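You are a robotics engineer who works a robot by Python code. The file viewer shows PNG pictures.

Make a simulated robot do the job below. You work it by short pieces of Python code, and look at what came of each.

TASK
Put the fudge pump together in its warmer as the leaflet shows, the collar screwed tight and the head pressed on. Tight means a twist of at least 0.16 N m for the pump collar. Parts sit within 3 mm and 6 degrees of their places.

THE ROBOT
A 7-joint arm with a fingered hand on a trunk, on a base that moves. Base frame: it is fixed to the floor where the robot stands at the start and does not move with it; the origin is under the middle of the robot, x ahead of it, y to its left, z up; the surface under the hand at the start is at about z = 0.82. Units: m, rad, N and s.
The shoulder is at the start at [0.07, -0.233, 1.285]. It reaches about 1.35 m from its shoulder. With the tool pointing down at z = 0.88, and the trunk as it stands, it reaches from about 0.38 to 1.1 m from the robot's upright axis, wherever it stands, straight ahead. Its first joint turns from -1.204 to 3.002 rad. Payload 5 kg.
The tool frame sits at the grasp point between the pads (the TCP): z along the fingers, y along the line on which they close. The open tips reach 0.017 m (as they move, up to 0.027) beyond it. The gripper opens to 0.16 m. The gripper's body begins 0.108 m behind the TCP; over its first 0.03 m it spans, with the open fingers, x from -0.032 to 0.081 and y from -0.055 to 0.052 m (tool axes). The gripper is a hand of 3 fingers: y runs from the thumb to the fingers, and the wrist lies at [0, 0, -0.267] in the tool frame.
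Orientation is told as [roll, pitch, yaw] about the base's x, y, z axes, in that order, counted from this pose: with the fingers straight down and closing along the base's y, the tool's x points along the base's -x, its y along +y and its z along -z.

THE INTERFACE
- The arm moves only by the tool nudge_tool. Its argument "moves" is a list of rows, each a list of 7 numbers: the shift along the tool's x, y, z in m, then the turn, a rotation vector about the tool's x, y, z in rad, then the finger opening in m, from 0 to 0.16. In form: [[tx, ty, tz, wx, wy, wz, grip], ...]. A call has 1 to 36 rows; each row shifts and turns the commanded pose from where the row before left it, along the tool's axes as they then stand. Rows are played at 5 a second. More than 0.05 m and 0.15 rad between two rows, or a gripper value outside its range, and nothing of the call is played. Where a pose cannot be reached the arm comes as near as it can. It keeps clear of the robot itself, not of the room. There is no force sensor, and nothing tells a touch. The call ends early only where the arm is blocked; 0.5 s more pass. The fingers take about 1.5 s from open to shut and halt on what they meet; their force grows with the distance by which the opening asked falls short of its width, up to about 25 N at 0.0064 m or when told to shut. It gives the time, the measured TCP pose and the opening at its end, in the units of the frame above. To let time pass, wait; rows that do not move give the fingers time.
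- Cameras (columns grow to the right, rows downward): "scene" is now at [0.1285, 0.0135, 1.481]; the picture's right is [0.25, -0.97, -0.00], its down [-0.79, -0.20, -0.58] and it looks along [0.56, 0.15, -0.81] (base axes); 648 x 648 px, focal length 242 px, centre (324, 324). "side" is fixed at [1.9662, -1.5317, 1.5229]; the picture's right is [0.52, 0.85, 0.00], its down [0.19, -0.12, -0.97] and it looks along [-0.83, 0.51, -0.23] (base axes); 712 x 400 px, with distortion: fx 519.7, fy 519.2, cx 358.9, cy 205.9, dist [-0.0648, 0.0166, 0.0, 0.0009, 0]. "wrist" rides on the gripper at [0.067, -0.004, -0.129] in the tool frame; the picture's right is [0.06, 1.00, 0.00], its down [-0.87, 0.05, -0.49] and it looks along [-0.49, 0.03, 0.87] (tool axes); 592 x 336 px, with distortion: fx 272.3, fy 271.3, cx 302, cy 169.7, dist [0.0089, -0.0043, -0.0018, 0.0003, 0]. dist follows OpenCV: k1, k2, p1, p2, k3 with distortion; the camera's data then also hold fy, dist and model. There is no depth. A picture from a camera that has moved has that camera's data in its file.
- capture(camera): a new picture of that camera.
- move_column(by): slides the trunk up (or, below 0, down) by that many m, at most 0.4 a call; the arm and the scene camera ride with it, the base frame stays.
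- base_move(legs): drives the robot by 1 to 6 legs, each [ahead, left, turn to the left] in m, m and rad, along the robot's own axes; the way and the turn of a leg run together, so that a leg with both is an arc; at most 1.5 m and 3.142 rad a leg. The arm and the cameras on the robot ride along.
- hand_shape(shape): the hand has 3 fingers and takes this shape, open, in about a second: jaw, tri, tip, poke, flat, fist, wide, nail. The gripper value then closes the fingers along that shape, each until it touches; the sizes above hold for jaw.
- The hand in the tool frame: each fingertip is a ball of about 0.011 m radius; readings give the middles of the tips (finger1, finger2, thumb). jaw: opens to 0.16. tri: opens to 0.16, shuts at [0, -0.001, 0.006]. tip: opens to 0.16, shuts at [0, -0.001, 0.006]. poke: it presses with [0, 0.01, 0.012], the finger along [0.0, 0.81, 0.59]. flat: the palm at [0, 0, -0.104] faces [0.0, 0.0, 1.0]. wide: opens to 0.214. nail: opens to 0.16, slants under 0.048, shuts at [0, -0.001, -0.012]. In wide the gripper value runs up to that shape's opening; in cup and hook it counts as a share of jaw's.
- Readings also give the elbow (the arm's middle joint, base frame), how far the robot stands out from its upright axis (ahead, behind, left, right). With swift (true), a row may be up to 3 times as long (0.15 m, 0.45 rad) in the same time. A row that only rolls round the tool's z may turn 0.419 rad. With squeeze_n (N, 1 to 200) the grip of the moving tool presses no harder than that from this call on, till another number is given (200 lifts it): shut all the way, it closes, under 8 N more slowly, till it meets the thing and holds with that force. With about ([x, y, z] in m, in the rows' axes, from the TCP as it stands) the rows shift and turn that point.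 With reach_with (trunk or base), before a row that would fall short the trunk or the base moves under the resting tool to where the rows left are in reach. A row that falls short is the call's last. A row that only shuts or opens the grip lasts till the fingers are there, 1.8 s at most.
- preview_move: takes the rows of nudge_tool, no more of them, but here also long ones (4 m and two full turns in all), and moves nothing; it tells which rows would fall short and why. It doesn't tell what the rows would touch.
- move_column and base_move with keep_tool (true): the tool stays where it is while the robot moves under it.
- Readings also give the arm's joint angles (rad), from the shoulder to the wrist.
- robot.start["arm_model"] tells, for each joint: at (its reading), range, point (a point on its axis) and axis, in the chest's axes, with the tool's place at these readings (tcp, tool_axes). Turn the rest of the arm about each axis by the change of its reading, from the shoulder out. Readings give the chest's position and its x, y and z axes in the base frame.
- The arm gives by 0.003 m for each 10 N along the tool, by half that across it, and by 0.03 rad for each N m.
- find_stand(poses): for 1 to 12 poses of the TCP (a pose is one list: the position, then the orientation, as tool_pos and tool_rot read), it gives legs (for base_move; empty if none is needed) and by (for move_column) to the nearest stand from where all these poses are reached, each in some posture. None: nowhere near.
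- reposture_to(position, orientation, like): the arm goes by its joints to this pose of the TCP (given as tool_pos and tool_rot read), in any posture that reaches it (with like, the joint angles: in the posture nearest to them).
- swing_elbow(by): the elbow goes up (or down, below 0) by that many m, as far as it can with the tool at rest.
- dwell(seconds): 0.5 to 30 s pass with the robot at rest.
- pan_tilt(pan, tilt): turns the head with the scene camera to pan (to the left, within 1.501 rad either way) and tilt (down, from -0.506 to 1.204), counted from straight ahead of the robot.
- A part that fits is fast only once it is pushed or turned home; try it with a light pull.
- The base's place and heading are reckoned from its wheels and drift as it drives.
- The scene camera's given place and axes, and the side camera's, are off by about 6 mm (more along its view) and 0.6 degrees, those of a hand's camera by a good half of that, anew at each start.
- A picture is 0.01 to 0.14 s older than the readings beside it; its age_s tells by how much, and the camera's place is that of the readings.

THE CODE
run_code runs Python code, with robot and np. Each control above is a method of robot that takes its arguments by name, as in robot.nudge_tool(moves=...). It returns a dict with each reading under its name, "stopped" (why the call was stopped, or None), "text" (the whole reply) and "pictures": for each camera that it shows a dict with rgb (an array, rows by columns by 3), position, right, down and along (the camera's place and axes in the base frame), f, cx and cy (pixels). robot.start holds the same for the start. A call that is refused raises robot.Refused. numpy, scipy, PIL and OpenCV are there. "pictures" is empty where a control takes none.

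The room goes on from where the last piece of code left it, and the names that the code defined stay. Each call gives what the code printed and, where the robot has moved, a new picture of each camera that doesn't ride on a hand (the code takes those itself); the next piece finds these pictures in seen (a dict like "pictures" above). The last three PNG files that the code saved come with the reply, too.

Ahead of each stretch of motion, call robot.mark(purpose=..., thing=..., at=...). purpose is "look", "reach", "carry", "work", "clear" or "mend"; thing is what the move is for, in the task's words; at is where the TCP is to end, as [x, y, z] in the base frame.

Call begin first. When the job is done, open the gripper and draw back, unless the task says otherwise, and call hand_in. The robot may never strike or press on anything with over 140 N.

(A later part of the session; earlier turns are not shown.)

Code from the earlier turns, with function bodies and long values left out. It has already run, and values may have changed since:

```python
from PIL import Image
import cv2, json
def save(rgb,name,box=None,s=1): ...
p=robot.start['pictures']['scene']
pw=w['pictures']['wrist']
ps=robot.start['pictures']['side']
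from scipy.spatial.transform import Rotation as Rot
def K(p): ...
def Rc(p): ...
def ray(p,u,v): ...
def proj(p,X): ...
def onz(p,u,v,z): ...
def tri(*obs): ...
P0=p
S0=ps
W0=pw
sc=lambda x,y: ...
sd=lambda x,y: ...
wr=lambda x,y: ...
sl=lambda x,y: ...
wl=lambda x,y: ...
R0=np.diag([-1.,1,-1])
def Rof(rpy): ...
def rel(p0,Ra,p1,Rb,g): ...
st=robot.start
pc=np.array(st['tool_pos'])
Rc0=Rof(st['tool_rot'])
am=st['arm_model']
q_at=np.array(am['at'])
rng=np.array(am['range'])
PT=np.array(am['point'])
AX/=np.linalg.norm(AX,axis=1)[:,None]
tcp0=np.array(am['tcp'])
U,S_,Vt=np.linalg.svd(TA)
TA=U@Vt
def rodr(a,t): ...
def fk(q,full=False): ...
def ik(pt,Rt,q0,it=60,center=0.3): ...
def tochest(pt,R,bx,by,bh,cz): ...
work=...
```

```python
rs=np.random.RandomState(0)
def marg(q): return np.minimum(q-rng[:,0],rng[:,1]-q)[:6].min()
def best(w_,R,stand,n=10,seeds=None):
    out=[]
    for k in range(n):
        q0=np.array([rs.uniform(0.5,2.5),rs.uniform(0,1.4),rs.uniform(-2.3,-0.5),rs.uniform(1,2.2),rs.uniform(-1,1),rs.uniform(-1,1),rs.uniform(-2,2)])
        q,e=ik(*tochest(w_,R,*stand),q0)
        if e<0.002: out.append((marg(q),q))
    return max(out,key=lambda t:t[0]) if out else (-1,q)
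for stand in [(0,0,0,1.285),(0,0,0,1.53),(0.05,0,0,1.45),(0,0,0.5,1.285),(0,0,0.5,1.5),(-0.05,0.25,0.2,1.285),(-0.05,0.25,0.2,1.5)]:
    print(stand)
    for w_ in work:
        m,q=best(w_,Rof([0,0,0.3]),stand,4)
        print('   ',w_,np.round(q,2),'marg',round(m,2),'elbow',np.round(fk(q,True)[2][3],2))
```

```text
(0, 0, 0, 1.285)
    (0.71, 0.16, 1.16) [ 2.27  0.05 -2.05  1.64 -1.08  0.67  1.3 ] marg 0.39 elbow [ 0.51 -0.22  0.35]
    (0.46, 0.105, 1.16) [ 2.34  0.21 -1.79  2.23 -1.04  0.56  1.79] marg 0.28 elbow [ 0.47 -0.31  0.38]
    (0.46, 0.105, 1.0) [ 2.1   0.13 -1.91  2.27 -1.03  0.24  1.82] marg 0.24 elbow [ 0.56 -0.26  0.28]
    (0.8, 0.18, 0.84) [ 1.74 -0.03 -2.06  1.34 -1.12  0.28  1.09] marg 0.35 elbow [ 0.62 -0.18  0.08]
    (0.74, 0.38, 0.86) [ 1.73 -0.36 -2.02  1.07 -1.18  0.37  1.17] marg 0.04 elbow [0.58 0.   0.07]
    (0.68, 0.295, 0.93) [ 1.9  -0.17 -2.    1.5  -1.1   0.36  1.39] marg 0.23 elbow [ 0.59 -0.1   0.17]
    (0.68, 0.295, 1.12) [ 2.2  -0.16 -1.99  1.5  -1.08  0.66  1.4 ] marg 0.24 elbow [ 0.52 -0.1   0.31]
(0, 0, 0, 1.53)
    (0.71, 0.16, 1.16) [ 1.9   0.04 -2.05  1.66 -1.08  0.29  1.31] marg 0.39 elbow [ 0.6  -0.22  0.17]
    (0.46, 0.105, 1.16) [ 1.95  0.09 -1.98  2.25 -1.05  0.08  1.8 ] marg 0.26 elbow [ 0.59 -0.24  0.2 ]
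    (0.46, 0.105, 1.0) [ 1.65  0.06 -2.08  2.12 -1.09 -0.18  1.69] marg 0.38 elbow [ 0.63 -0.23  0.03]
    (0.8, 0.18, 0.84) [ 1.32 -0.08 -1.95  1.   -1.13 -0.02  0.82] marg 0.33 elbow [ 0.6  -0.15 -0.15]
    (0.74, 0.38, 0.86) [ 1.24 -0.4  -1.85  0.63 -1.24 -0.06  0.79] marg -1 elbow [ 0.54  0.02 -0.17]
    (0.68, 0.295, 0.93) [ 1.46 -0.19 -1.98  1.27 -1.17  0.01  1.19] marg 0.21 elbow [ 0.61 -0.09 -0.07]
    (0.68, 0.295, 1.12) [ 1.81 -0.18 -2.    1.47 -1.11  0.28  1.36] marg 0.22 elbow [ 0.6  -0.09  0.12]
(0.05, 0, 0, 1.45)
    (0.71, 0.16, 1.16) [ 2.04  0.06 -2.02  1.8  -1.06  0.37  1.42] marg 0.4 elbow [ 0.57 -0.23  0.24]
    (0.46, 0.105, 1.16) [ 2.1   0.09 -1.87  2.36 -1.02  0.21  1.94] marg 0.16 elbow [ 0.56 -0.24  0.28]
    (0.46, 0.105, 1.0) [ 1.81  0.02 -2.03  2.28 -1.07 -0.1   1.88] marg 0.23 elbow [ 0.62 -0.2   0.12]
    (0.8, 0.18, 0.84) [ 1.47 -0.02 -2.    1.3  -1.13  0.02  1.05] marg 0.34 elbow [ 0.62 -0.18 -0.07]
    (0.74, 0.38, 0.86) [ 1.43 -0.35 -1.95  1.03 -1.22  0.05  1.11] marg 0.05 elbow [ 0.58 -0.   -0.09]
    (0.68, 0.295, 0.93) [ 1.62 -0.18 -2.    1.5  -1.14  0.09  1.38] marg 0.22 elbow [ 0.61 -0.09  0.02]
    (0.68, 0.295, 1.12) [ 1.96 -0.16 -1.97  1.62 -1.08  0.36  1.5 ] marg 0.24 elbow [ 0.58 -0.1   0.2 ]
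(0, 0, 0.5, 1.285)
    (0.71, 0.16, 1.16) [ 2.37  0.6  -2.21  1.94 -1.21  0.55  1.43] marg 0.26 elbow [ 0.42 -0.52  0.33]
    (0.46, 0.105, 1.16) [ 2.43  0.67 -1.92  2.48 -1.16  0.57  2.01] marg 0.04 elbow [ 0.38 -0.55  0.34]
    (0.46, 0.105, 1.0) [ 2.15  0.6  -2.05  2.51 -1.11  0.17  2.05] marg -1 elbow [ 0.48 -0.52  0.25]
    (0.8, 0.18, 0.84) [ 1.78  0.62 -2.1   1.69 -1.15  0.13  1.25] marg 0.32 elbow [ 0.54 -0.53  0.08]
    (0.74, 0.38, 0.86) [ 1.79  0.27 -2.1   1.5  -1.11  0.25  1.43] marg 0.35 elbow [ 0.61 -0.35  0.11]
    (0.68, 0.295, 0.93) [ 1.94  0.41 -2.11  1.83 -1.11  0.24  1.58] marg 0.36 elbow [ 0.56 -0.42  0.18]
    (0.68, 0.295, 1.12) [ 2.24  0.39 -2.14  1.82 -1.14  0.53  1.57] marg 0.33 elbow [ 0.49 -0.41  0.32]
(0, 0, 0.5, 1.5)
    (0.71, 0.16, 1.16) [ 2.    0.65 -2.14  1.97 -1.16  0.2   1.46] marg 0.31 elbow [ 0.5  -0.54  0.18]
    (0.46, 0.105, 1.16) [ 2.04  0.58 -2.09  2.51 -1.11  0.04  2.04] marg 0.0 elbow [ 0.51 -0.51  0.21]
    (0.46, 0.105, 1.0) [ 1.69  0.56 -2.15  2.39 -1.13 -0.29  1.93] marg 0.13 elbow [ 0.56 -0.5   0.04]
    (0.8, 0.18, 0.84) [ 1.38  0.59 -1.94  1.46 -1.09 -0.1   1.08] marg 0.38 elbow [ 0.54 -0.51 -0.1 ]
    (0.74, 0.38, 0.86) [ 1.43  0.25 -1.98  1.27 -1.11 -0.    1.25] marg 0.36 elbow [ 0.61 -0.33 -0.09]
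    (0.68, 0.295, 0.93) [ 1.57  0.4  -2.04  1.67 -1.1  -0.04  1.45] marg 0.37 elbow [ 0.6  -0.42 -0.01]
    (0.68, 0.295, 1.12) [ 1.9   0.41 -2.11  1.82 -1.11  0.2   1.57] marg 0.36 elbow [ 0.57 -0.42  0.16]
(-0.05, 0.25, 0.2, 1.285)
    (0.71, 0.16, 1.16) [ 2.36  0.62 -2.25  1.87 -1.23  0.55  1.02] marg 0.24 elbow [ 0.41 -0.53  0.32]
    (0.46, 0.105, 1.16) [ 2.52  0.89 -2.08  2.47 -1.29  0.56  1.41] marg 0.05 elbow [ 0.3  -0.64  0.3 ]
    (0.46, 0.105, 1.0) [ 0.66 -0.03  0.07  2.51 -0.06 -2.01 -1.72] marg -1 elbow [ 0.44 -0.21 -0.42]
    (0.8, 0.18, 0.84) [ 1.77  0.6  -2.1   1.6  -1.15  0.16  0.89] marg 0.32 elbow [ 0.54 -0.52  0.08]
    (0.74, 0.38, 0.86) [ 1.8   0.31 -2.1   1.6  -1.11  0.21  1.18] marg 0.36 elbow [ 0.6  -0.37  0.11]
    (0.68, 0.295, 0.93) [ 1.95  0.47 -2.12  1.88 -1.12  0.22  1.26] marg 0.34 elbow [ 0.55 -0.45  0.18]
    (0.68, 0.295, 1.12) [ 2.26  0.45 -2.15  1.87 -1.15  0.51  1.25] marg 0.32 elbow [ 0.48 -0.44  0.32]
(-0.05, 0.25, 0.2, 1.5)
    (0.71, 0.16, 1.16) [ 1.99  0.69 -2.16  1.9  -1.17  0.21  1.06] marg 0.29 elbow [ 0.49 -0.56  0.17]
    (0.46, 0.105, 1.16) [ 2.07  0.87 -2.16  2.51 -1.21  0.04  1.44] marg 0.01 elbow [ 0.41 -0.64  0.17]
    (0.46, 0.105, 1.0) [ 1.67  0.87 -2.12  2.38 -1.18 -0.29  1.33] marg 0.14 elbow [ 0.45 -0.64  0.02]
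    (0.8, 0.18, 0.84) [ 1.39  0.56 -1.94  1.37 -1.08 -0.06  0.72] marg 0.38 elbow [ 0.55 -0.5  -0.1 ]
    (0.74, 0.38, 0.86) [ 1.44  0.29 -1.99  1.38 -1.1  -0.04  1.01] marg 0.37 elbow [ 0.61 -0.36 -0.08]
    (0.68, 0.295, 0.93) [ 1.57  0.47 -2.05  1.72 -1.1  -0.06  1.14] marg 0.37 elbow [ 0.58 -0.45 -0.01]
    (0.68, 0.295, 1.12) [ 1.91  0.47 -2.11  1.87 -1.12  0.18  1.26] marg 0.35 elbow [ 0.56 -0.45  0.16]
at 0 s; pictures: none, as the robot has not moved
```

```python
for w_ in work+[(0.74,0.38,0.95),(0.74,0.38,1.1)]:
    print(w_,[robot.find_stand(poses=[list(w_)+[0,0,y]])['text'].replace('\n',' ') for y in (0.3,-2.5)])
for stand,tg in [((0,0,0,1.285),(0.52,0.08,1.22)),((0,0,0.25,1.285),(0.52,0.08,1.22))]:
    q1,e=ik(*tochest(tg,Rof([0,0,0.3]),*stand),[2.3,0.1,-2,1.9,-1.08,0.6,1.4]);print(q1,e)
    for t in np.linspace(0,1,9):
        p_,R_,pts,_=fk(q_at+(q1-q_at)*t,True);print(round(t,2),p_+[0,0,1.285],R_[:,2],pts[3]+[0,0,1.285])
```

```text
(0.71, 0.16, 1.16) ['legs: [] by: 0.0', 'legs: [] by: 0.0']
(0.46, 0.105, 1.16) ['legs: [] by: 0.0', 'legs: [] by: 0.0']
(0.46, 0.105, 1.0) ['legs: [] by: 0.0', 'legs: [] by: 0.0']
(0.8, 0.18, 0.84) ['legs: [] by: 0.0', 'legs: [[0.075, 0.0, 0.0]] by: 0.0']
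(0.74, 0.38, 0.86) ['legs: [[0.075, 0.0, 0.0]] by: 0.0', 'legs: [[0.075, 0.0, 0.0]] by: 0.0']
(0.68, 0.295, 0.93) ['legs: [] by: 0.0', 'legs: [] by: 0.0']
(0.68, 0.295, 1.12) ['legs: [] by: 0.0', 'legs: [] by: 0.0']
(0.74, 0.38, 0.95) ['legs: [[0.0, 0.075, 0.0]] by: 0.0', 'legs: [[0.0, 0.075, 0.0]] by: 0.0']
(0.74, 0.38, 1.1) ['legs: [[0.0, 0.075, 0.0]] by: 0.0', 'legs: [[0.0, 0.075, 0.0]] by: 0.0']
[ 2.4196  0.2713 -1.8572  2.1133 -1.0754  0.6738  1.5965] 4.257111788135694e-16
0.0 [ 0.6252 -0.2759  1.252 ] [ 0.0055 -0.0071 -1.    ] [ 0.2637 -0.5177  1.7269]
0.12 [ 0.5908 -0.4263  1.2986] [ 0.1743  0.1935 -0.9655] [ 0.1059 -0.6485  1.6588]
0.25 [ 0.5633 -0.4846  1.2703] [ 0.2886  0.4378 -0.8515] [ 0.0264 -0.7412  1.5147]
0.38 [ 0.5795 -0.4393  1.2258] [ 0.2899  0.6707 -0.6828] [ 0.0548 -0.7862  1.3585]
0.5 [ 0.6127 -0.3112  1.2171] [ 0.1516  0.8245 -0.5451] [ 0.175  -0.7795  1.2588]
0.62 [ 0.6144 -0.1463  1.243 ] [-0.0662  0.8411 -0.5369] [ 0.3327 -0.7229  1.2595]
0.75 [0.5713 0.0001 1.2618] [-0.2286  0.6925 -0.6843] [ 0.4592 -0.6234  1.3624]
0.88 [0.5227 0.0825 1.245 ] [-0.2111  0.3935 -0.8948] [ 0.5003 -0.4921  1.5281]
1.0 [0.52 0.08 1.22] [-0.  0. -1.] [ 0.4366 -0.342   1.6945]
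[ 2.4622  0.4996 -1.9343  2.2378 -1.1421  0.6635  1.6911] 8.886119947416683e-17
0.0 [ 0.6252 -0.2759  1.252 ] [ 0.0055 -0.0071 -1.    ] [ 0.2637 -0.5177  1.7269]
0.12 [ 0.5823 -0.4272  1.297 ] [ 0.1592  0.1573 -0.9746] [ 0.104  -0.6379  1.6706]
0.25 [ 0.5434 -0.4898  1.2687] [ 0.2649  0.3772 -0.8874] [ 0.0143 -0.7276  1.5408]
0.38 [ 0.5465 -0.4561  1.2193] [ 0.2768  0.5994 -0.7511] [ 0.0234 -0.779   1.3936]
0.5 [ 0.5721 -0.348   1.1982] [ 0.1678  0.7552 -0.6337] [ 0.1209 -0.7882  1.2912]
0.62 [ 0.5792 -0.2092  1.2098] [-0.0164  0.7836 -0.621 ] [ 0.262  -0.7556  1.277 ]
0.75 [ 0.5541 -0.0903  1.2235] [-0.1611  0.653  -0.74  ] [ 0.3856 -0.6855  1.3594]
0.88 [ 0.5242 -0.0318  1.2192] [-0.1591  0.3744 -0.9135] [ 0.4388 -0.5855  1.5101]
1.0 [ 0.5236 -0.0511  1.22  ] [-0. -0. -1.] [ 0.3955 -0.4646  1.6767]
at 0 s; pictures: scene, side
```

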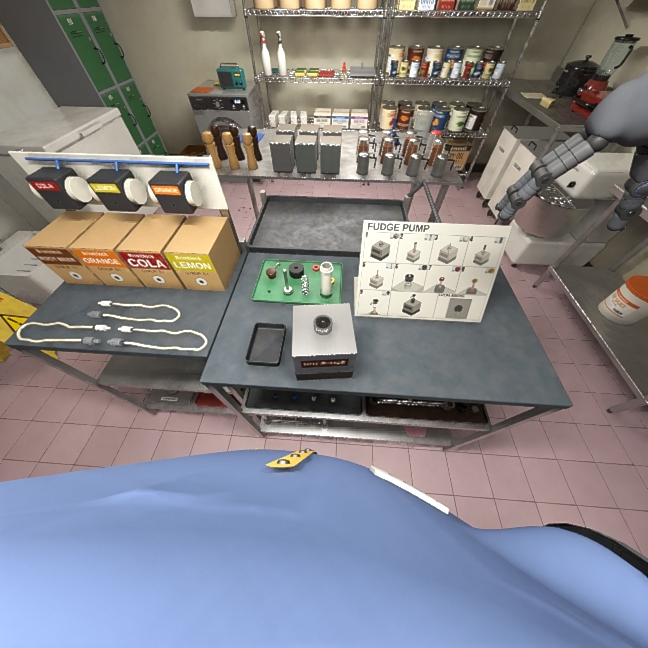

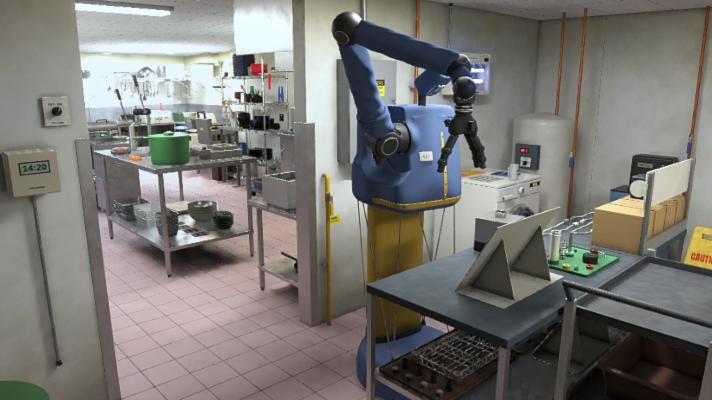

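```python
print('wall',onz(S0,330,325,0),onz(S0,300,325,0),onz(S0,120,398,0))
LTL=np.array([0.779,0.07,1.092]);LTR=np.array([0.861,-0.339,1.088]);LBL=np.array([0.641,0.042,0.828])
edge=np.vstack([np.linspace(LTL,LTR,40),np.linspace(LTL,LBL,30)])
def clr(q,stand):
    p_,R_,pts,_=fk(q,True);Rz=rodr(np.array([0,0,1.]),stand[2]);o=np.array([stand[0],stand[1],stand[3]])
    L=[pts[3],pts[4],pts[5],p_];L=[Rz@x+o for x in L]
    return [round(float(min(np.linalg.norm(edge-x,axis=1).min() for x in np.linspace(L[i],L[i+1],25))),3) for i in range(3)]
work2=[(0.46,0.105,1.16),(0.46,0.105,1.0),(0.796,0.179,0.84),(0.768,0.156,0.84),(0.74,0.38,0.86),(0.74,0.38,1.0)]
for stand in [(0,0.1,0.15,1.285),(-0.04,0.15,0.15,1.285),(-0.04,0.15,0.15,1.4),(-0.05,0.2,0.0,1.285),(-0.05,0.2,0.0,1.4),(-0.07,0.3,0,1.4)]:
    print(stand)
    for w_ in work2:
        q,e=ik(*tochest(w_,Rof([0,0,0.3]),*stand),[2.1,0.2,-2,1.9,-1.08,0.4,1.4])
        print('   ',w_,np.round(q,2),round(e,3),'marg',round(marg(q),2),clr(q,stand))
```

```text
wall [-0.7859 -0.0595  0.    ] [-0.8876 -0.227   0.    ] [-0.6014 -1.3654  0.    ]
(0, 0.1, 0.15, 1.285)
    (0.46, 0.105, 1.16) [ 2.39  0.54 -1.87  2.43 -1.11  0.56  1.77] 0.0 marg 0.08 [0.551, 0.464, 0.317]
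    (0.46, 0.105, 1.0) [ 2.13  0.45 -2.01  2.48 -1.07  0.18  1.81] 0.0 marg 0.03 [0.428, 0.365, 0.247]
    (0.796, 0.179, 0.84) [ 1.77  0.33 -2.09  1.6  -1.11  0.18  1.12] 0.0 marg 0.36 [0.147, 0.111, 0.11]
    (0.768, 0.156, 0.84) [ 1.78  0.38 -2.09  1.7  -1.11  0.14  1.15] 0.0 marg 0.36 [0.139, 0.088, 0.087]
    (0.74, 0.38, 0.86) [ 1.79  0.01 -2.06  1.45 -1.11  0.27  1.31] 0.0 marg 0.36 [0.263, 0.314, 0.312]
    (0.74, 0.38, 1.0) [ 2.    0.01 -2.07  1.5  -1.1   0.47  1.35] 0.0 marg 0.37 [0.375, 0.358, 0.312]
(-0.04, 0.15, 0.15, 1.285)
    (0.46, 0.105, 1.16) [ 2.41  0.64 -1.96  2.4  -1.16  0.55  1.6 ] 0.0 marg 0.11 [0.553, 0.464, 0.317]
    (0.46, 0.105, 1.0) [ 2.14  0.59 -2.06  2.45 -1.12  0.19  1.64] 0.0 marg 0.06 [0.43, 0.365, 0.247]
    (0.796, 0.179, 0.84) [ 1.77  0.38 -2.1   1.54 -1.12  0.2   1.  ] 0.0 marg 0.35 [0.148, 0.111, 0.11]
    (0.768, 0.156, 0.84) [ 1.78  0.44 -2.1   1.64 -1.12  0.16  1.04] 0.0 marg 0.35 [0.141, 0.088, 0.087]
    (0.74, 0.38, 0.86) [ 1.78  0.08 -2.08  1.44 -1.11  0.28  1.22] 0.0 marg 0.36 [0.272, 0.314, 0.312]
    (0.74, 0.38, 1.0) [ 2.    0.08 -2.1   1.49 -1.1   0.47  1.26] 0.0 marg 0.36 [0.381, 0.358, 0.312]
(-0.04, 0.15, 0.15, 1.4)
    (0.46, 0.105, 1.16) [ 2.22  0.6  -2.03  2.45 -1.12  0.29  1.64] 0.0 marg 0.06 [0.547, 0.464, 0.317]
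    (0.46, 0.105, 1.0) [ 1.91  0.56 -2.12  2.41 -1.11 -0.06  1.61] 0.0 marg 0.11 [0.415, 0.365, 0.247]
    (0.796, 0.179, 0.84) [ 1.57  0.38 -2.04  1.44 -1.11  0.07  0.92] 0.0 marg 0.36 [0.149, 0.111, 0.11]
    (0.768, 0.156, 0.84) [ 1.58  0.43 -2.04  1.54 -1.11  0.03  0.96] 0.0 marg 0.36 [0.139, 0.088, 0.087]
    (0.74, 0.38, 0.86) [ 1.6   0.07 -2.04  1.34 -1.11  0.13  1.14] 0.0 marg 0.35 [0.274, 0.314, 0.312]
    (0.74, 0.38, 1.0) [ 1.82  0.08 -2.08  1.45 -1.11  0.31  1.23] 0.0 marg 0.36 [0.385, 0.358, 0.312]
(-0.05, 0.2, 0.0, 1.285)
    (0.46, 0.105, 1.16) [ 2.39  0.58 -1.96  2.34 -1.15  0.54  1.44] 0.0 marg 0.17 [0.555, 0.464, 0.317]
    (0.46, 0.105, 1.0) [ 2.13  0.54 -2.05  2.39 -1.11  0.2   1.48] 0.0 marg 0.12 [0.431, 0.365, 0.247]
    (0.796, 0.179, 0.84) [ 1.75  0.26 -2.09  1.45 -1.11  0.24  0.9 ] 0.0 marg 0.35 [0.152, 0.111, 0.11]
    (0.768, 0.156, 0.84) [ 1.77  0.32 -2.09  1.55 -1.11  0.2   0.93] 0.0 marg 0.36 [0.143, 0.088, 0.087]
    (0.74, 0.38, 0.86) [ 1.78 -0.03 -2.06  1.38 -1.11  0.3   1.13] 0.0 marg 0.35 [0.283, 0.314, 0.312]
    (0.74, 0.38, 1.0) [ 1.99 -0.03 -2.08  1.43 -1.1   0.49  1.17] 0.0 marg 0.36 [0.389, 0.358, 0.312]
(-0.05, 0.2, 0.0, 1.4)
    (0.46, 0.105, 1.16) [ 2.21  0.55 -2.02  2.39 -1.11  0.3   1.48] 0.0 marg 0.12 [0.549, 0.464, 0.317]
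    (0.46, 0.105, 1.0) [ 1.91  0.51 -2.1   2.35 -1.11 -0.03  1.45] 0.0 marg 0.17 [0.416, 0.365, 0.247]
    (0.796, 0.179, 0.84) [ 1.57  0.25 -2.04  1.34 -1.11  0.1   0.82] 0.0 marg 0.36 [0.152, 0.111, 0.11]
    (0.768, 0.156, 0.84) [ 1.57  0.31 -2.04  1.44 -1.1   0.07  0.85] 0.0 marg 0.36 [0.141, 0.088, 0.087]
    (0.74, 0.38, 0.86) [ 1.58 -0.03 -2.03  1.28 -1.13  0.15  1.04] 0.0 marg 0.34 [0.283, 0.314, 0.312]
    (0.74, 0.38, 1.0) [ 1.82 -0.03 -2.07  1.4  -1.11  0.33  1.14] 0.0 marg 0.35 [0.391, 0.358, 0.312]
(-0.07, 0.3, 0, 1.4)
    (0.46, 0.105, 1.16) [ 2.24  0.75 -2.11  2.38 -1.19  0.29  1.26] 0.0 marg 0.13 [0.549, 0.464, 0.317]
    (0.46, 0.105, 1.0) [ 1.91  0.74 -2.13  2.34 -1.16 -0.04  1.22] 0.0 marg 0.17 [0.416, 0.365, 0.247]
    (0.796, 0.179, 0.84) [ 1.56  0.37 -2.03  1.34 -1.11  0.1   0.69] 0.0 marg 0.35 [0.154, 0.111, 0.11]
    (0.768, 0.156, 0.84) [ 1.57  0.44 -2.03  1.43 -1.11  0.06  0.71] 0.0 marg 0.36 [0.142, 0.088, 0.087]
    (0.74, 0.38, 0.86) [ 1.6   0.12 -2.05  1.37 -1.11  0.12  0.97] 0.0 marg 0.36 [0.292, 0.314, 0.312]
    (0.74, 0.38, 1.0) [ 1.83  0.13 -2.09  1.48 -1.1   0.3   1.06] 0.0 marg 0.36 [0.397, 0.358, 0.312]
at 0 s; pictures: none, as the robot has not moved
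```

```python
def show(r):
    print({k:r[k] for k in ['stopped','clock','tool_pos','tool_rot','width','fingertips','joint angles','chest position','robot x, y, heading'] if k in r})
robot.mark(purpose='reach',thing='pump cylinder',at=[0.46,0.06,1.13])
r=robot.base_move(legs=[[-0.04,0.15,0]]);show(r)
bx,by,bh=r['robot x, y, heading']
stand=(bx,by,bh,r['chest position'][2])
tg=(0.46,0.06,1.13)
q1,e=ik(*tochest(tg,Rof([0,0,0.2]),*stand),[2.3,0.4,-2,2.3,-1.08,0.6,1.4]);print(q1,e)
r=robot.reposture_to(position=list(tg),orientation=[0,0,0.2],like=[float(x) for x in q1]);show(r)
LOG=[]
def cap(name='w.png',s=2):
    w=robot.capture(camera='wrist');p=w['pictures']['wrist'];p=dict(p);p['r']={k:v for k,v in w.items() if k not in('pictures','text')}
    if 'tool_pos' not in p['r']: p['r']=dict(last)
    LOG.append(p)
    if name: Image.fromarray(p['rgb']).resize((592*s,336*s),Image.BICUBIC).save(name)
    print('cap',len(LOG)-1)
    return p
last={k:v for k,v in r.items() if k not in('pictures','text')}
w1=cap()
print(w1['r'])
```

```text
{'stopped': None, 'clock': 1.9, 'tool_pos': [0.5932, -0.1282, 1.2453], 'tool_rot': [-0.001, 0.001, -0.002], 'width': 0.1601, 'fingertips': [[0.015, 0.09, 0.0058], [-0.0147, 0.0896, 0.0063], [-0.0002, -0.0916, 0.0057]], 'joint angles': [-0.36, 2.56, 0.569, 2.065, -1.016, 0.744, 1.192], 'chest position': [-0.0354, 0.1521, 1.2842], 'robot x, y, heading': [-0.038, 0.1539, -0.001]}
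[ 2.3495  0.5758 -1.9624  2.3846 -1.1323  0.4849  1.588 ] 1.7772239894833365e-16
Traceback (most recent call last):
  File "code9", line 10, in <module>
    r=robot.reposture_to(position=list(tg),orientation=[0,0,0.2],like=[float(x) for x in q1]);show(r)
Refused: it found no way there; nothing moved
at 2 s; pictures: scene, side
```

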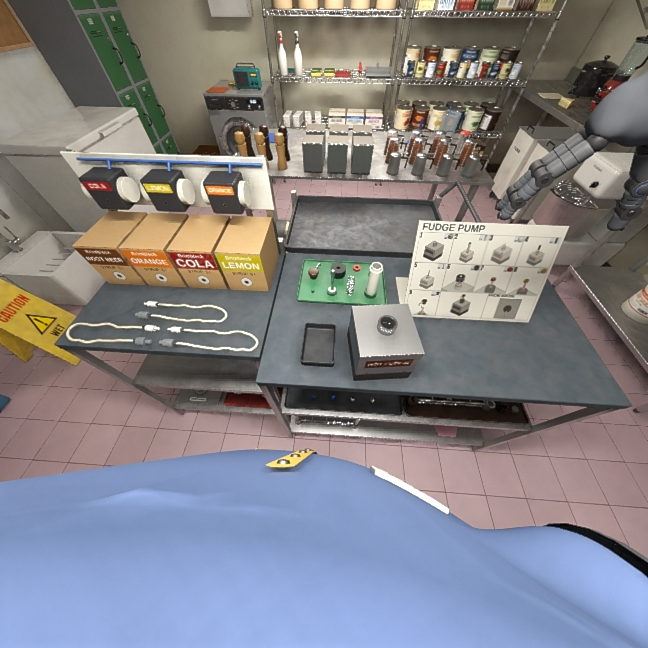

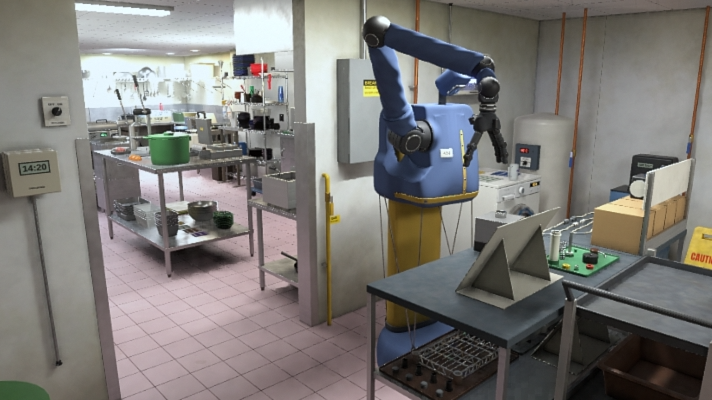

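```python
P1=seen['scene'];S1=seen['side']
save(P1['rgb'],'b.png',(290,245,430,385),7)
def dev(qa,qb):
    ps_=np.array([fk(qa+(qb-qa)*t)[0] for t in np.linspace(0,1,21)])
    a,b=ps_[0],ps_[-1];u=b-a
    t=np.clip((ps_-a)@u/(u@u),0,1)
    return round(np.linalg.norm(ps_-a-t[:,None]*u,axis=1).max(),3),round(min(a[2],b[2])-ps_[:,2].min(),3)
for tg in [(0.46,0.06,1.13),(0.46,0.06,1.2),(0.5,0.1,1.2),(0.55,0.15,1.2),(0.6,0.15,1.2),(0.71,0.16,1.15),(0.71,0.16,1.2),(0.5,0.2,1.2),(0.6,0.25,1.2),(0.5,0.2,1.25)]:
    q1,e=ik(*tochest(tg,Rof([0,0,0.2]),*stand),[2.3,0.4,-2,2.3,-1.08,0.6,1.4]);print(tg,q1,round(e,3),dev(q_at,q1))
a=np.array(r['tool_pos']);Ra=Rof(r['tool_rot'])
for tg in [(0.46,0.06,1.13),(0.46,0.06,1.2),(0.71,0.16,1.15)]:
    print(robot.preview_move(moves=[rel(a,Ra,tg,Rof([0,0,0.2]),0.16)])['text'])
```

```text
(0.46, 0.06, 1.13) [ 2.3495  0.5758 -1.9624  2.3846 -1.1323  0.4849  1.588 ] 0.0 (np.float64(0.233), np.float64(0.002))
(0.46, 0.06, 1.2) [ 2.4588  0.588  -1.9346  2.3353 -1.1603  0.6323  1.5444] 0.0 (np.float64(0.231), np.float64(0.012))
(0.5, 0.1, 1.2) [ 2.4315  0.4949 -1.9582  2.2263 -1.1373  0.6241  1.5213] 0.0 (np.float64(0.232), np.float64(0.017))
(0.55, 0.15, 1.2) [ 2.4017  0.3819 -1.9875  2.0811 -1.1139  0.6311  1.4835] 0.0 (np.float64(0.237), np.float64(0.025))
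(0.6, 0.15, 1.2) [ 2.3868  0.3505 -2.0419  1.9715 -1.1179  0.6413  1.3857] 0.0 (np.float64(0.247), np.float64(0.04))
(0.71, 0.16, 1.15) [ 2.2656  0.2612 -2.126   1.7274 -1.1166  0.6101  1.217 ] 0.0 (np.float64(0.277), np.float64(0.056))
(0.71, 0.16, 1.2) [ 2.3363  0.2471 -2.1411  1.6964 -1.1267  0.6928  1.1897] 0.0 (np.float64(0.275), np.float64(0.081))
(0.5, 0.2, 1.2) [ 2.3976  0.3201 -1.8997  2.1336 -1.0855  0.6343  1.6406] 0.0 (np.float64(0.223), np.float64(0.004))
(0.6, 0.25, 1.2) [ 2.362   0.1895 -1.9954  1.8684 -1.0825  0.6699  1.4781] 0.0 (np.float64(0.242), np.float64(0.03))
(0.5, 0.2, 1.25) [ 2.4691  0.325  -1.8938  2.0904 -1.1023  0.7271  1.6016] 0.0 (np.float64(0.225), np.float64(0.03))
every row is in reach
fingertips at the last pose, as now bent (base frame): [[0.426, 0.145, 1.125], [0.455, 0.151, 1.125], [0.477, -0.03, 1.126]]
every row is in reach
fingertips at the last pose, as now bent (base frame): [[0.426, 0.145, 1.195], [0.455, 0.151, 1.195], [0.477, -0.03, 1.196]]
would fall short: row 1 (row 1: joint 2, 5 at its end (1 is at the shoulder); short by 0.153 m and 0.105 rad; another posture of the arm reaches the last pose; with reach_with the robot looks for a place from which the rows are in reach)
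fingertips at the last pose, as now bent (base frame): [[0.676, 0.245, 1.145], [0.705, 0.251, 1.145], [0.727, 0.07, 1.146]]
at 2 s; pictures: scene, side, b.png
```

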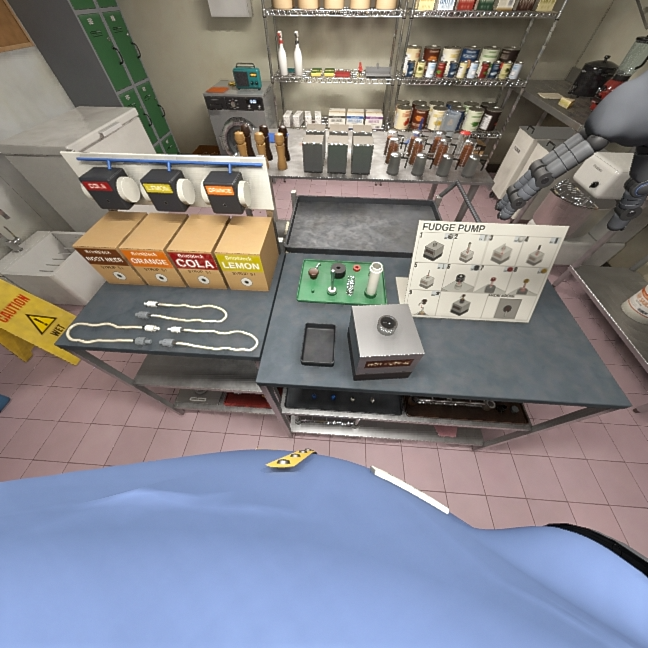

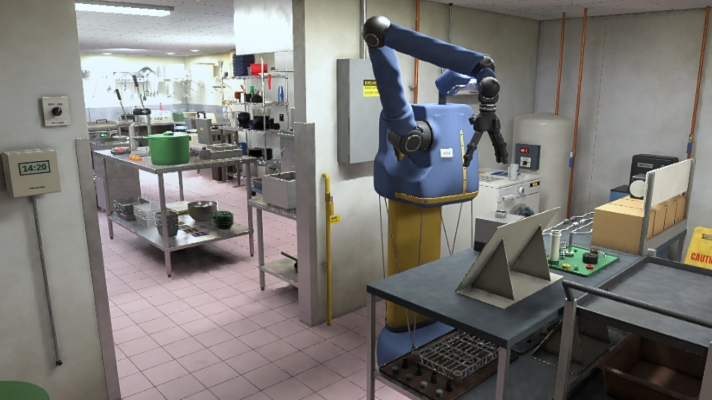

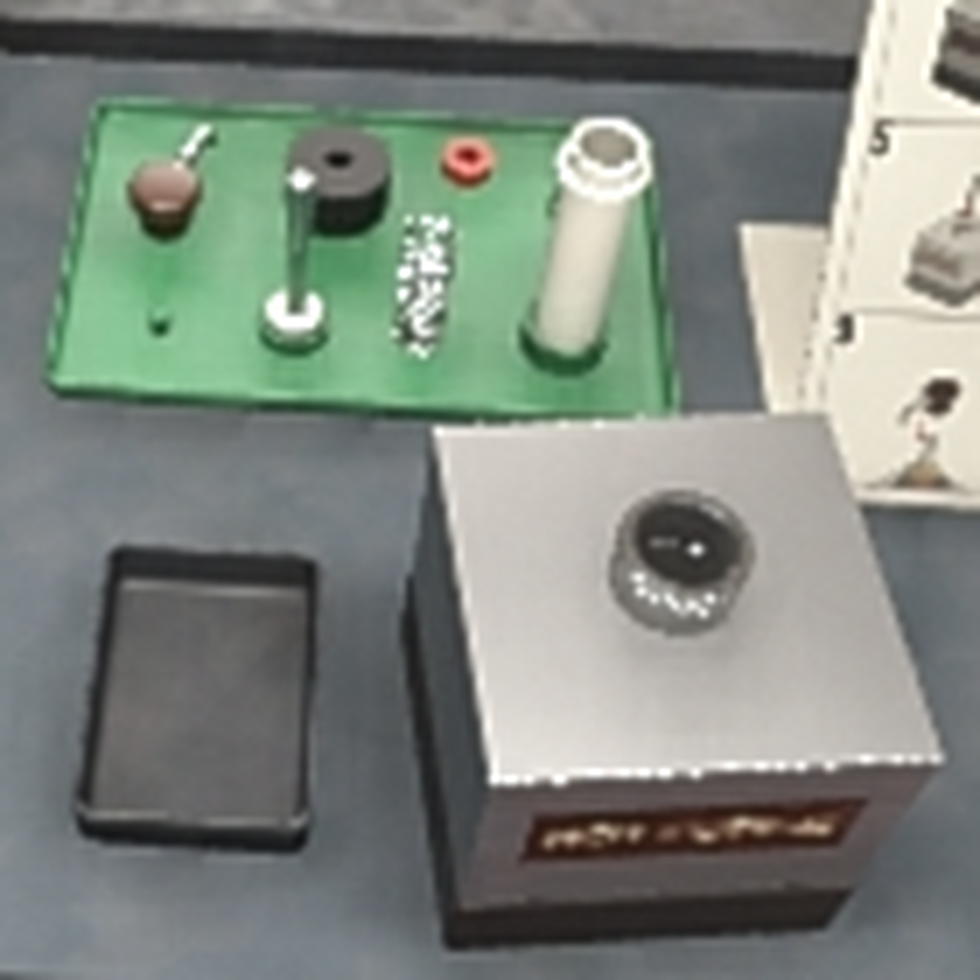

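```python
res=[]
for tg in [(0.46,0.06,1.13),(0.46,0.0,1.15),(0.46,0.15,1.15),(0.46,-0.1,1.18),(0.46,-0.2,1.2),(0.55,-0.2,1.22),(0.46,0.25,1.15)]:
  for q3 in [-2.3,-2.0,-1.7,-1.4,-1.1]:
    q1,e=ik(*tochest(tg,Rof([0,0,0.2]),*stand),[2.3,0.5,q3,2.3,-1.08+(q3+2)*0.5,0.6,1.4],center=0)
    if e<0.002: print(tg,np.round(q1,2),round(marg(q1),2),dev(q_at,q1))
```

```text
(0.46, 0.06, 1.13) [ 2.42  0.55 -2.05  2.39 -1.05  0.49  1.59] 0.13 (np.float64(0.229), np.float64(0.002))
(0.46, 0.06, 1.13) [ 2.37  0.57 -1.99  2.39 -1.11  0.49  1.59] 0.13 (np.float64(0.232), np.float64(0.002))
(0.46, 0.06, 1.13) [ 2.31  0.59 -1.92  2.38 -1.17  0.48  1.59] 0.13 (np.float64(0.234), np.float64(0.002))
(0.46, 0.06, 1.13) [ 2.24  0.6  -1.83  2.38 -1.25  0.48  1.58] 0.13 (np.float64(0.237), np.float64(0.002))
(0.46, 0.06, 1.13) [ 2.15  0.62 -1.72  2.38 -1.35  0.47  1.58] 0.11 (np.float64(0.24), np.float64(0.002))
(0.46, 0.0, 1.15) [ 2.49  0.66 -2.11  2.4  -1.1   0.53  1.47] 0.11 (np.float64(0.242), np.float64(0.007))
(0.46, 0.0, 1.15) [ 2.44  0.69 -2.03  2.4  -1.17  0.53  1.47] 0.11 (np.float64(0.245), np.float64(0.007))
(0.46, 0.0, 1.15) [ 2.37  0.71 -1.94  2.4  -1.24  0.52  1.47] 0.11 (np.float64(0.248), np.float64(0.007))
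(0.46, 0.0, 1.15) [ 2.28  0.73 -1.83  2.4  -1.33  0.52  1.46] 0.11 (np.float64(0.25), np.float64(0.011))
(0.46, 0.0, 1.15) [ 2.18  0.75 -1.7   2.4  -1.43  0.51  1.46] 0.04 (np.float64(0.251), np.float64(0.017))
(0.46, 0.15, 1.15) [ 2.39  0.39 -1.95  2.3  -1.03  0.54  1.71] 0.21 (np.float64(0.217), np.float64(0.0))
(0.46, 0.15, 1.15) [ 2.35  0.41 -1.9   2.3  -1.07  0.53  1.71] 0.21 (np.float64(0.219), np.float64(0.0))
(0.46, 0.15, 1.15) [ 2.31  0.42 -1.85  2.3  -1.13  0.53  1.7 ] 0.22 (np.float64(0.22), np.float64(0.0))
(0.46, 0.15, 1.15) [ 2.26  0.43 -1.8   2.3  -1.19  0.52  1.7 ] 0.22 (np.float64(0.221), np.float64(0.0))
(0.46, 0.15, 1.15) [ 2.2   0.44 -1.72  2.29 -1.27  0.51  1.69] 0.2 (np.float64(0.224), np.float64(0.0))
(0.46, -0.1, 1.18) [ 2.64  0.84 -2.23  2.39 -1.22  0.59  1.23] 0.12 (np.float64(0.26), np.float64(0.034))
(0.46, -0.1, 1.18) [ 2.55  0.87 -2.12  2.39 -1.3   0.59  1.22] 0.12 (np.float64(0.263), np.float64(0.035))
(0.46, -0.1, 1.18) [ 2.46  0.91 -1.99  2.39 -1.39  0.58  1.22] 0.07 (np.float64(0.265), np.float64(0.037))
(0.46, -0.1, 1.18) [ 2.37  0.93 -1.88  2.39 -1.47  0.57  1.22] 0.0 (np.float64(0.265), np.float64(0.038))
(0.46, -0.1, 1.18) [ 2.37  0.93 -1.88  2.39 -1.47  0.57  1.22] 0.0 (np.float64(0.265), np.float64(0.038))
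(0.46, -0.2, 1.2) [ 2.77  0.99 -2.37  2.33 -1.38  0.61  0.95] 0.08 (np.float64(0.202), np.float64(0.066))
(0.46, -0.2, 1.2) [ 2.68  1.03 -2.25  2.33 -1.47  0.6   0.95] 0.0 (np.float64(0.205), np.float64(0.065))
(0.46, -0.2, 1.2) [ 2.68  1.03 -2.25  2.33 -1.47  0.6   0.95] 0.0 (np.float64(0.205), np.float64(0.065))
(0.46, -0.2, 1.2) [ 2.68  1.03 -2.25  2.33 -1.47  0.6   0.95] 0.0 (np.float64(0.205), np.float64(0.065))
(0.46, -0.2, 1.2) [ 2.68  1.03 -2.25  2.33 -1.47  0.6   0.95] 0.0 (np.float64(0.205), np.float64(0.065))
(0.55, -0.2, 1.22) [ 2.69  0.87 -2.39  2.12 -1.35  0.61  0.84] 0.12 (np.float64(0.228), np.float64(0.097))
(0.55, -0.2, 1.22) [ 2.6   0.91 -2.27  2.12 -1.44  0.59  0.82] 0.03 (np.float64(0.233), np.float64(0.096))
(0.55, -0.2, 1.22) [ 2.58  0.93 -2.23  2.11 -1.47  0.58  0.82] 0.0 (np.float64(0.235), np.float64(0.095))
(0.55, -0.2, 1.22) [ 2.58  0.93 -2.23  2.11 -1.47  0.58  0.82] 0.0 (np.float64(0.235), np.float64(0.095))
(0.55, -0.2, 1.22) [ 2.58  0.93 -2.23  2.11 -1.47  0.58  0.82] 0.0 (np.float64(0.235), np.float64(0.095))
(0.46, 0.25, 1.15) [ 2.35  0.22 -1.88  2.18 -1.01  0.55  1.81] 0.33 (np.float64(0.211), np.float64(0.0))
(0.46, 0.25, 1.15) [ 2.32  0.23 -1.84  2.18 -1.05  0.54  1.8 ] 0.33 (np.float64(0.213), np.float64(0.0))
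(0.46, 0.25, 1.15) [ 2.29  0.23 -1.81  2.18 -1.09  0.54  1.79] 0.33 (np.float64(0.214), np.float64(0.0))
(0.46, 0.25, 1.15) [ 2.26  0.24 -1.78  2.18 -1.14  0.53  1.78] 0.33 (np.float64(0.215), np.float64(0.0))
(0.46, 0.25, 1.15) [ 2.22  0.25 -1.73  2.17 -1.19  0.51  1.78] 0.27 (np.float64(0.217), np.float64(0.0))
at 2 s; pictures: none, as the robot has not moved
```

```python
res=[]
for tg in [(0.46,0.1,1.15),(0.46,0.15,1.15),(0.5,0.15,1.15),(0.46,0.2,1.15),(0.52,0.2,1.15)]:
  for roll in [-0.3,0,0.3,0.5]:
   for pitch in [-0.4,-0.2,0,0.2]:
    q1,e=ik(*tochest(tg,Rof([roll,pitch,0.2]),*stand),[2.3,0.5,-2,2.3,-1.08,0.6,1.4],it=40)
    if e<0.002: res.append((dev(q_at,q1),tg,roll,pitch,np.round(q1,2),round(marg(q1),2)))
res.sort(key=lambda t:t[0][0])
for x in res[:25]: print(x)
```

```text
((np.float64(0.203), np.float64(0.003)), (0.46, 0.2, 1.15), -0.3, -0.4, array([ 2.54,  0.02, -1.9 ,  2.37, -1.15,  0.29,  2.08]), np.float64(0.14))
((np.float64(0.206), np.float64(0.008)), (0.46, 0.15, 1.15), -0.3, -0.4, array([ 2.54,  0.11, -1.93,  2.45, -1.15,  0.26,  2.06]), np.float64(0.06))
((np.float64(0.208), np.float64(0.001)), (0.46, 0.2, 1.15), -0.3, -0.2, array([ 2.5 ,  0.06, -1.93,  2.27, -1.14,  0.47,  1.91]), np.float64(0.24))
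((np.float64(0.209), np.float64(0.0)), (0.46, 0.2, 1.15), 0, -0.4, array([ 2.41,  0.28, -1.83,  2.46, -1.08,  0.13,  1.99]), np.float64(0.05))
((np.float64(0.211), np.float64(0.005)), (0.46, 0.15, 1.15), -0.3, -0.2, array([ 2.5 ,  0.15, -1.95,  2.35, -1.14,  0.44,  1.88]), np.float64(0.17))
((np.float64(0.212), np.float64(0.0)), (0.46, 0.2, 1.15), -0.3, 0, array([ 2.47,  0.07, -1.97,  2.17, -1.13,  0.64,  1.75]), np.float64(0.34))
((np.float64(0.212), np.float64(0.0)), (0.46, 0.2, 1.15), 0, -0.2, array([ 2.37,  0.32, -1.84,  2.36, -1.07,  0.34,  1.86]), np.float64(0.16))
((np.float64(0.213), np.float64(0.0)), (0.46, 0.2, 1.15), 0.3, -0.2, array([ 2.19,  0.56, -1.73,  2.41, -1.  ,  0.24,  1.75]), np.float64(0.1))
((np.float64(0.214), np.float64(0.0)), (0.46, 0.2, 1.15), 0.5, -0.2, array([ 2.05,  0.71, -1.65,  2.43, -0.92,  0.2 ,  1.65]), np.float64(0.08))
((np.float64(0.215), np.float64(0.01)), (0.46, 0.1, 1.15), -0.3, -0.2, array([ 2.51,  0.24, -1.99,  2.41, -1.16,  0.41,  1.84]), np.float64(0.1))
((np.float64(0.215), np.float64(0.005)), (0.46, 0.15, 1.15), -0.3, 0, array([ 2.47,  0.15, -2.  ,  2.24, -1.14,  0.62,  1.72]), np.float64(0.27))
((np.float64(0.215), np.float64(0.0)), (0.46, 0.2, 1.15), 0, 0, array([ 2.33,  0.32, -1.87,  2.24, -1.06,  0.54,  1.76]), np.float64(0.27))
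((np.float64(0.215), np.float64(0.0)), (0.46, 0.2, 1.15), 0.3, 0, array([ 2.16,  0.55, -1.75,  2.3 , -0.99,  0.44,  1.72]), np.float64(0.21))
((np.float64(0.215), np.float64(0.0)), (0.46, 0.2, 1.15), 0.5, 0, array([ 2.03,  0.69, -1.67,  2.33, -0.92,  0.4 ,  1.66]), np.float64(0.18))
((np.float64(0.216), np.float64(0.0)), (0.46, 0.15, 1.15), 0, -0.2, array([ 2.38,  0.42, -1.86,  2.41, -1.09,  0.33,  1.81]), np.float64(0.1))
((np.float64(0.216), np.float64(0.012)), (0.5, 0.15, 1.15), -0.3, -0.4, array([ 2.52,  0.12, -1.99,  2.38, -1.16,  0.23,  1.97]), np.float64(0.13))
((np.float64(0.216), np.float64(0.002)), (0.46, 0.2, 1.15), -0.3, 0.2, array([ 2.44,  0.04, -2.03,  2.07, -1.12,  0.83,  1.6 ]), np.float64(0.34))
((np.float64(0.217), np.float64(0.0)), (0.46, 0.2, 1.15), 0.5, 0.2, array([ 2.  ,  0.66, -1.69,  2.23, -0.92,  0.59,  1.68]), np.float64(0.28))
((np.float64(0.218), np.float64(0.0)), (0.46, 0.2, 1.15), 0, 0.2, array([ 2.31,  0.29, -1.92,  2.13, -1.06,  0.73,  1.66]), np.float64(0.38))
((np.float64(0.218), np.float64(0.0)), (0.46, 0.2, 1.15), 0.3, 0.2, array([ 2.13,  0.52, -1.78,  2.2 , -0.99,  0.64,  1.69]), np.float64(0.32))
((np.float64(0.218), np.float64(0.01)), (0.52, 0.2, 1.15), -0.3, -0.4, array([ 2.5 ,  0.05, -1.98,  2.28, -1.16,  0.26,  1.95]), np.float64(0.24))
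((np.float64(0.219), np.float64(0.009)), (0.46, 0.1, 1.15), -0.3, 0, array([ 2.49,  0.24, -2.03,  2.3 , -1.15,  0.59,  1.68]), np.float64(0.21))
((np.float64(0.219), np.float64(0.006)), (0.46, 0.15, 1.15), -0.3, 0.2, array([ 2.45,  0.12, -2.06,  2.14, -1.14,  0.8 ,  1.57]), np.float64(0.33))
((np.float64(0.219), np.float64(0.0)), (0.46, 0.15, 1.15), 0, 0, array([ 2.35,  0.41, -1.89,  2.3 , -1.09,  0.53,  1.71]), np.float64(0.21))
((np.float64(0.219), np.float64(0.01)), (0.5, 0.15, 1.15), -0.3, -0.2, array([ 2.49,  0.15, -2.01,  2.28, -1.15,  0.42,  1.79]), np.float64(0.24))
at 2 s; pictures: none, as the robot has not moved
```

```python
res=[]
As=[(0.46,0.06,1.13),(0.46,0.06,1.2),(0.44,0.0,1.2),(0.46,-0.1,1.2),(0.46,-0.25,1.2),(0.42,-0.15,1.15),(0.5,-0.35,1.2)]
Bs=[(0.46,0.06,1.13),(0.46,0.15,1.15),(0.55,0.15,1.15),(0.71,0.16,1.15)]
qB=[ik(*tochest(B,Rof([0,0,0.2]),*stand),[2.3,0.5,-2,2.3,-1.08,0.6,1.4],it=40)[0] for B in Bs]
for A in As:
    qa,e=ik(*tochest(A,Rof([0,0,0.2]),*stand),q_at,it=40)
    print(A,np.round(qa,2),round(e,3),[tuple(float(x) for x in dev(qa,qb)) for qb in qB])
# self-motion at the present pose
pt,Rt=fk(q_at);q=q_at.copy()
for k in range(60):
    p_,R_,pts,axs=fk(q,True)
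    J=np.vstack([np.cross(axs,p_-pts).T,0.3*axs.T]);n=np.linalg.svd(J)[2][-1]
    if k==0: n=n*np.sign(-n[1])
    else: n=n*np.sign(n@nprev)
    nprev=n;q=q+0.1*n
    for j in range(3):
        p_,R_,pts,axs=fk(q,True);J=np.vstack([np.cross(axs,p_-pts).T,0.3*axs.T])
        q=q+np.linalg.pinv(J)@np.r_[pt-p_,0.3*cv2.Rodrigues(Rt@R_.T)[0].ravel()]
    if k%4==0: print(np.round(q,2),pts[3])
```

```text
(0.46, 0.06, 1.13) [-0.75  2.57  1.12  2.39 -1.08  0.49  1.59] 0.009 [(0.3, 0.004), (0.294, 0.0), (0.315, 0.0), (0.361, 0.025)]
(0.46, 0.06, 1.2) [-0.62  2.57  1.13  2.34 -1.08  0.64  1.55] 0.005 [(0.293, 0.0), (0.286, 0.0), (0.308, 0.002), (0.356, 0.027)]
(0.44, 0.0, 1.2) [-0.51  2.48  1.01  2.41 -1.07  0.65  1.48] 0.0 [(0.215, 0.001), (0.207, 0.0), (0.228, 0.003), (0.271, 0.029)]
(0.46, -0.1, 1.2) [-0.36  2.38  0.75  2.38 -1.1   0.64  1.22] 0.0 [(0.135, 0.003), (0.125, 0.0), (0.141, 0.005), (0.176, 0.034)]
(0.46, -0.25, 1.2) [-0.1   2.3   0.32  2.31 -1.13  0.63  0.84] 0.0 [(0.07, 0.015), (0.059, 0.015), (0.077, 0.031), (0.12, 0.068)]
(0.42, -0.15, 1.15) [-0.28  2.3   0.58  2.49 -1.07  0.54  1.18] 0.0 [(0.07, 0.007), (0.062, 0.008), (0.075, 0.019), (0.114, 0.051)]
(0.5, -0.35, 1.2) [-0.08  2.31  0.12  2.13 -1.13  0.62  0.58] 0.0 [(0.098, 0.047), (0.091, 0.052), (0.111, 0.072), (0.155, 0.116)]
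[-0.39  2.53  0.63  2.06 -1.08  0.73  1.18] [ 0.2724 -0.5324  0.4278]
[-0.54  2.41  0.87  2.04 -1.32  0.66  1.13] [ 0.3097 -0.5797  0.3674]
[-0.72  2.33  1.14  2.03 -1.53  0.6   1.1 ] [ 0.3482 -0.6091  0.3049]
[-0.92  2.3   1.42  2.01 -1.72  0.53  1.09] [ 0.3861 -0.623   0.2432]
[-1.12  2.29  1.7   1.99 -1.89  0.45  1.09] [ 0.4236 -0.6235  0.1821]
[-1.32  2.33  1.99  1.98 -2.07  0.38  1.11] [ 0.4619 -0.6101  0.1203]
[-1.5   2.41  2.26  1.96 -2.26  0.3   1.14] [ 0.5017 -0.5799  0.0574]
[-1.65  2.54  2.53  1.94 -2.46  0.22  1.2 ] [ 0.5418 -0.5286 -0.0038]
[-1.75  2.7   2.77  1.93 -2.69  0.15  1.28] [ 0.5781 -0.4544 -0.0554]
[-1.81  2.89  2.99  1.92 -2.93  0.1   1.39] [ 0.6052 -0.3614 -0.0888]
[-1.82  3.09  3.19  1.91 -3.18  0.09  1.51] [ 0.6191 -0.2582 -0.0981]
[-1.79  3.29  3.4   1.92 -3.43  0.12  1.62] [ 0.6178 -0.1548 -0.0815]
[-1.72  3.47  3.62  1.93 -3.68  0.17  1.73] [ 0.6018 -0.0615 -0.0414]
[-1.6   3.63  3.86  1.95 -3.9   0.25  1.8 ] [0.574  0.0136 0.0164]
[-1.44  3.75  4.11  1.97 -4.12  0.34  1.85] [0.5387 0.0661 0.0835]
at 2 s; pictures: none, as the robot has not moved
```

```python
class C: pass
c=C()
def upd(r):
    global last
    last={k:v for k,v in r.items() if k not in('pictures','text')}
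def sync(r):
    upd(r);c.p=np.array(r['tool_pos'],float);c.R=Rof(r['tool_rot']);c.g=min(0.16,r['width'])
sync(r)
def rpy(R): return Rot.from_matrix(R@R0.T).as_euler('xyz')
def plan(wps,p0=None,Rs=None,g0=None):
    # wps: dict(p=,R=,g=,v= step per row, w= turn per row, n=)
    p_=c.p.copy() if p0 is None else p0;R_=c.R.copy() if Rs is None else Rs;g_=c.g if g0 is None else g0
    rows=[]
    for w in wps:
        p1=np.array(w.get('p',p_),float);R1=w.get('R',R_);g1=w.get('g',g_)
        rv=Rot.from_matrix(R_.T@R1).as_rotvec() if 'rv' not in w else np.array(w['rv'],float)
        n=w.get('n') or max(1,int(np.ceil(max(np.linalg.norm(p1-p_)/w.get('v',0.04),np.linalg.norm(rv)/w.get('w',0.14))-1e-9)))
        pa,Ra,ga=p_,R_,g_
        for k in range(1,n+1):
            pn=pa+(p1-pa)*k/n;Rn=Ra@Rot.from_rotvec(rv*k/n).as_matrix();gn=ga+(g1-ga)*k/n
            rows.append([float(x) for x in rel(p_,R_,pn,Rn,gn)]);p_,R_,g_=pn,Rn,gn
    return rows,p_,R_,g_
def go(wps,check=True,**kw):
    rows,p_,R_,g_=plan(wps)
    if check:
        t=robot.preview_move(moves=rows[:36])['text']
        if not t.startswith('every row'): print('PREVIEW',t);return None
    for i in range(0,len(rows),36):
        r=robot.nudge_tool(moves=rows[i:i+36],**kw)
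        if r['stopped']:
            print('STOPPED',r['stopped'],r['text']);g=c.g;sync(r);c.g=g;return r
    c.p,c.R,c.g=p_,R_,g_;upd(r)
    print('t',r['clock'],'cmd',c.p,rpy(c.R),'meas',r['tool_pos'],r['tool_rot'],'w',r['width'],'q',r['joint angles'],'chest',r['chest position'])
    return r
def cap(name='w.png',s=2):
    w=robot.capture(camera='wrist');p=dict(w['pictures']['wrist']);p['r']=dict(last);p['r'].update({k:v for k,v in w.items() if k not in('pictures','text')})
    p['cp']=c.p.copy();p['cR']=c.R.copy()
    LOG.append(p)
    if name: Image.fromarray(p['rgb']).resize((592*s,336*s),Image.BICUBIC).save(name)
    print('cap',len(LOG)-1)
    return p
LOG=[]
c.g=0.16
robot.mark(purpose='reach',thing='pump cylinder',at=[0.46,0.07,1.13])
r=go([dict(p=(0.47,-0.12,1.21),R=Rof([0,0,0.1]))])
tg=(0.46,0.07,1.13)
q1,e=ik(*tochest(tg,Rof([0,0,0.2]),*stand),[2.3,0.4,-2,2.3,-1.08,0.6,1.4]);print(q1,e,dev(np.array(r['joint angles']),q1))
r=robot.reposture_to(position=list(tg),orientation=[0,0,0.2],like=[float(x) for x in q1]);show(r)
upd(r);c.p=np.array(tg);c.R=Rof([0,0,0.2])
w1=cap();print(w1['r'],w1['position'])
```

```text
t 3.9 cmd [ 0.47 -0.12  1.21] [0.  0.  0.1] meas [0.4664, -0.1191, 1.2121] [0.004, 0.001, 0.1] w 0.1601 q [-0.36, 2.347, 0.787, 2.36, -1.171, 0.67, 1.274] chest [-0.0359, 0.152, 1.2848]
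[ 2.3448  0.5562 -1.9547  2.378  -1.1256  0.4852  1.6043] 1.2719202621569003e-16 (np.float64(0.129), np.float64(0.002))
Traceback (most recent call last):
  File "code14", line 49, in <module>
    r=robot.reposture_to(position=list(tg),orientation=[0,0,0.2],like=[float(x) for x in q1]);show(r)
Refused: it found no way there; nothing moved
at 4 s; pictures: scene, side
```

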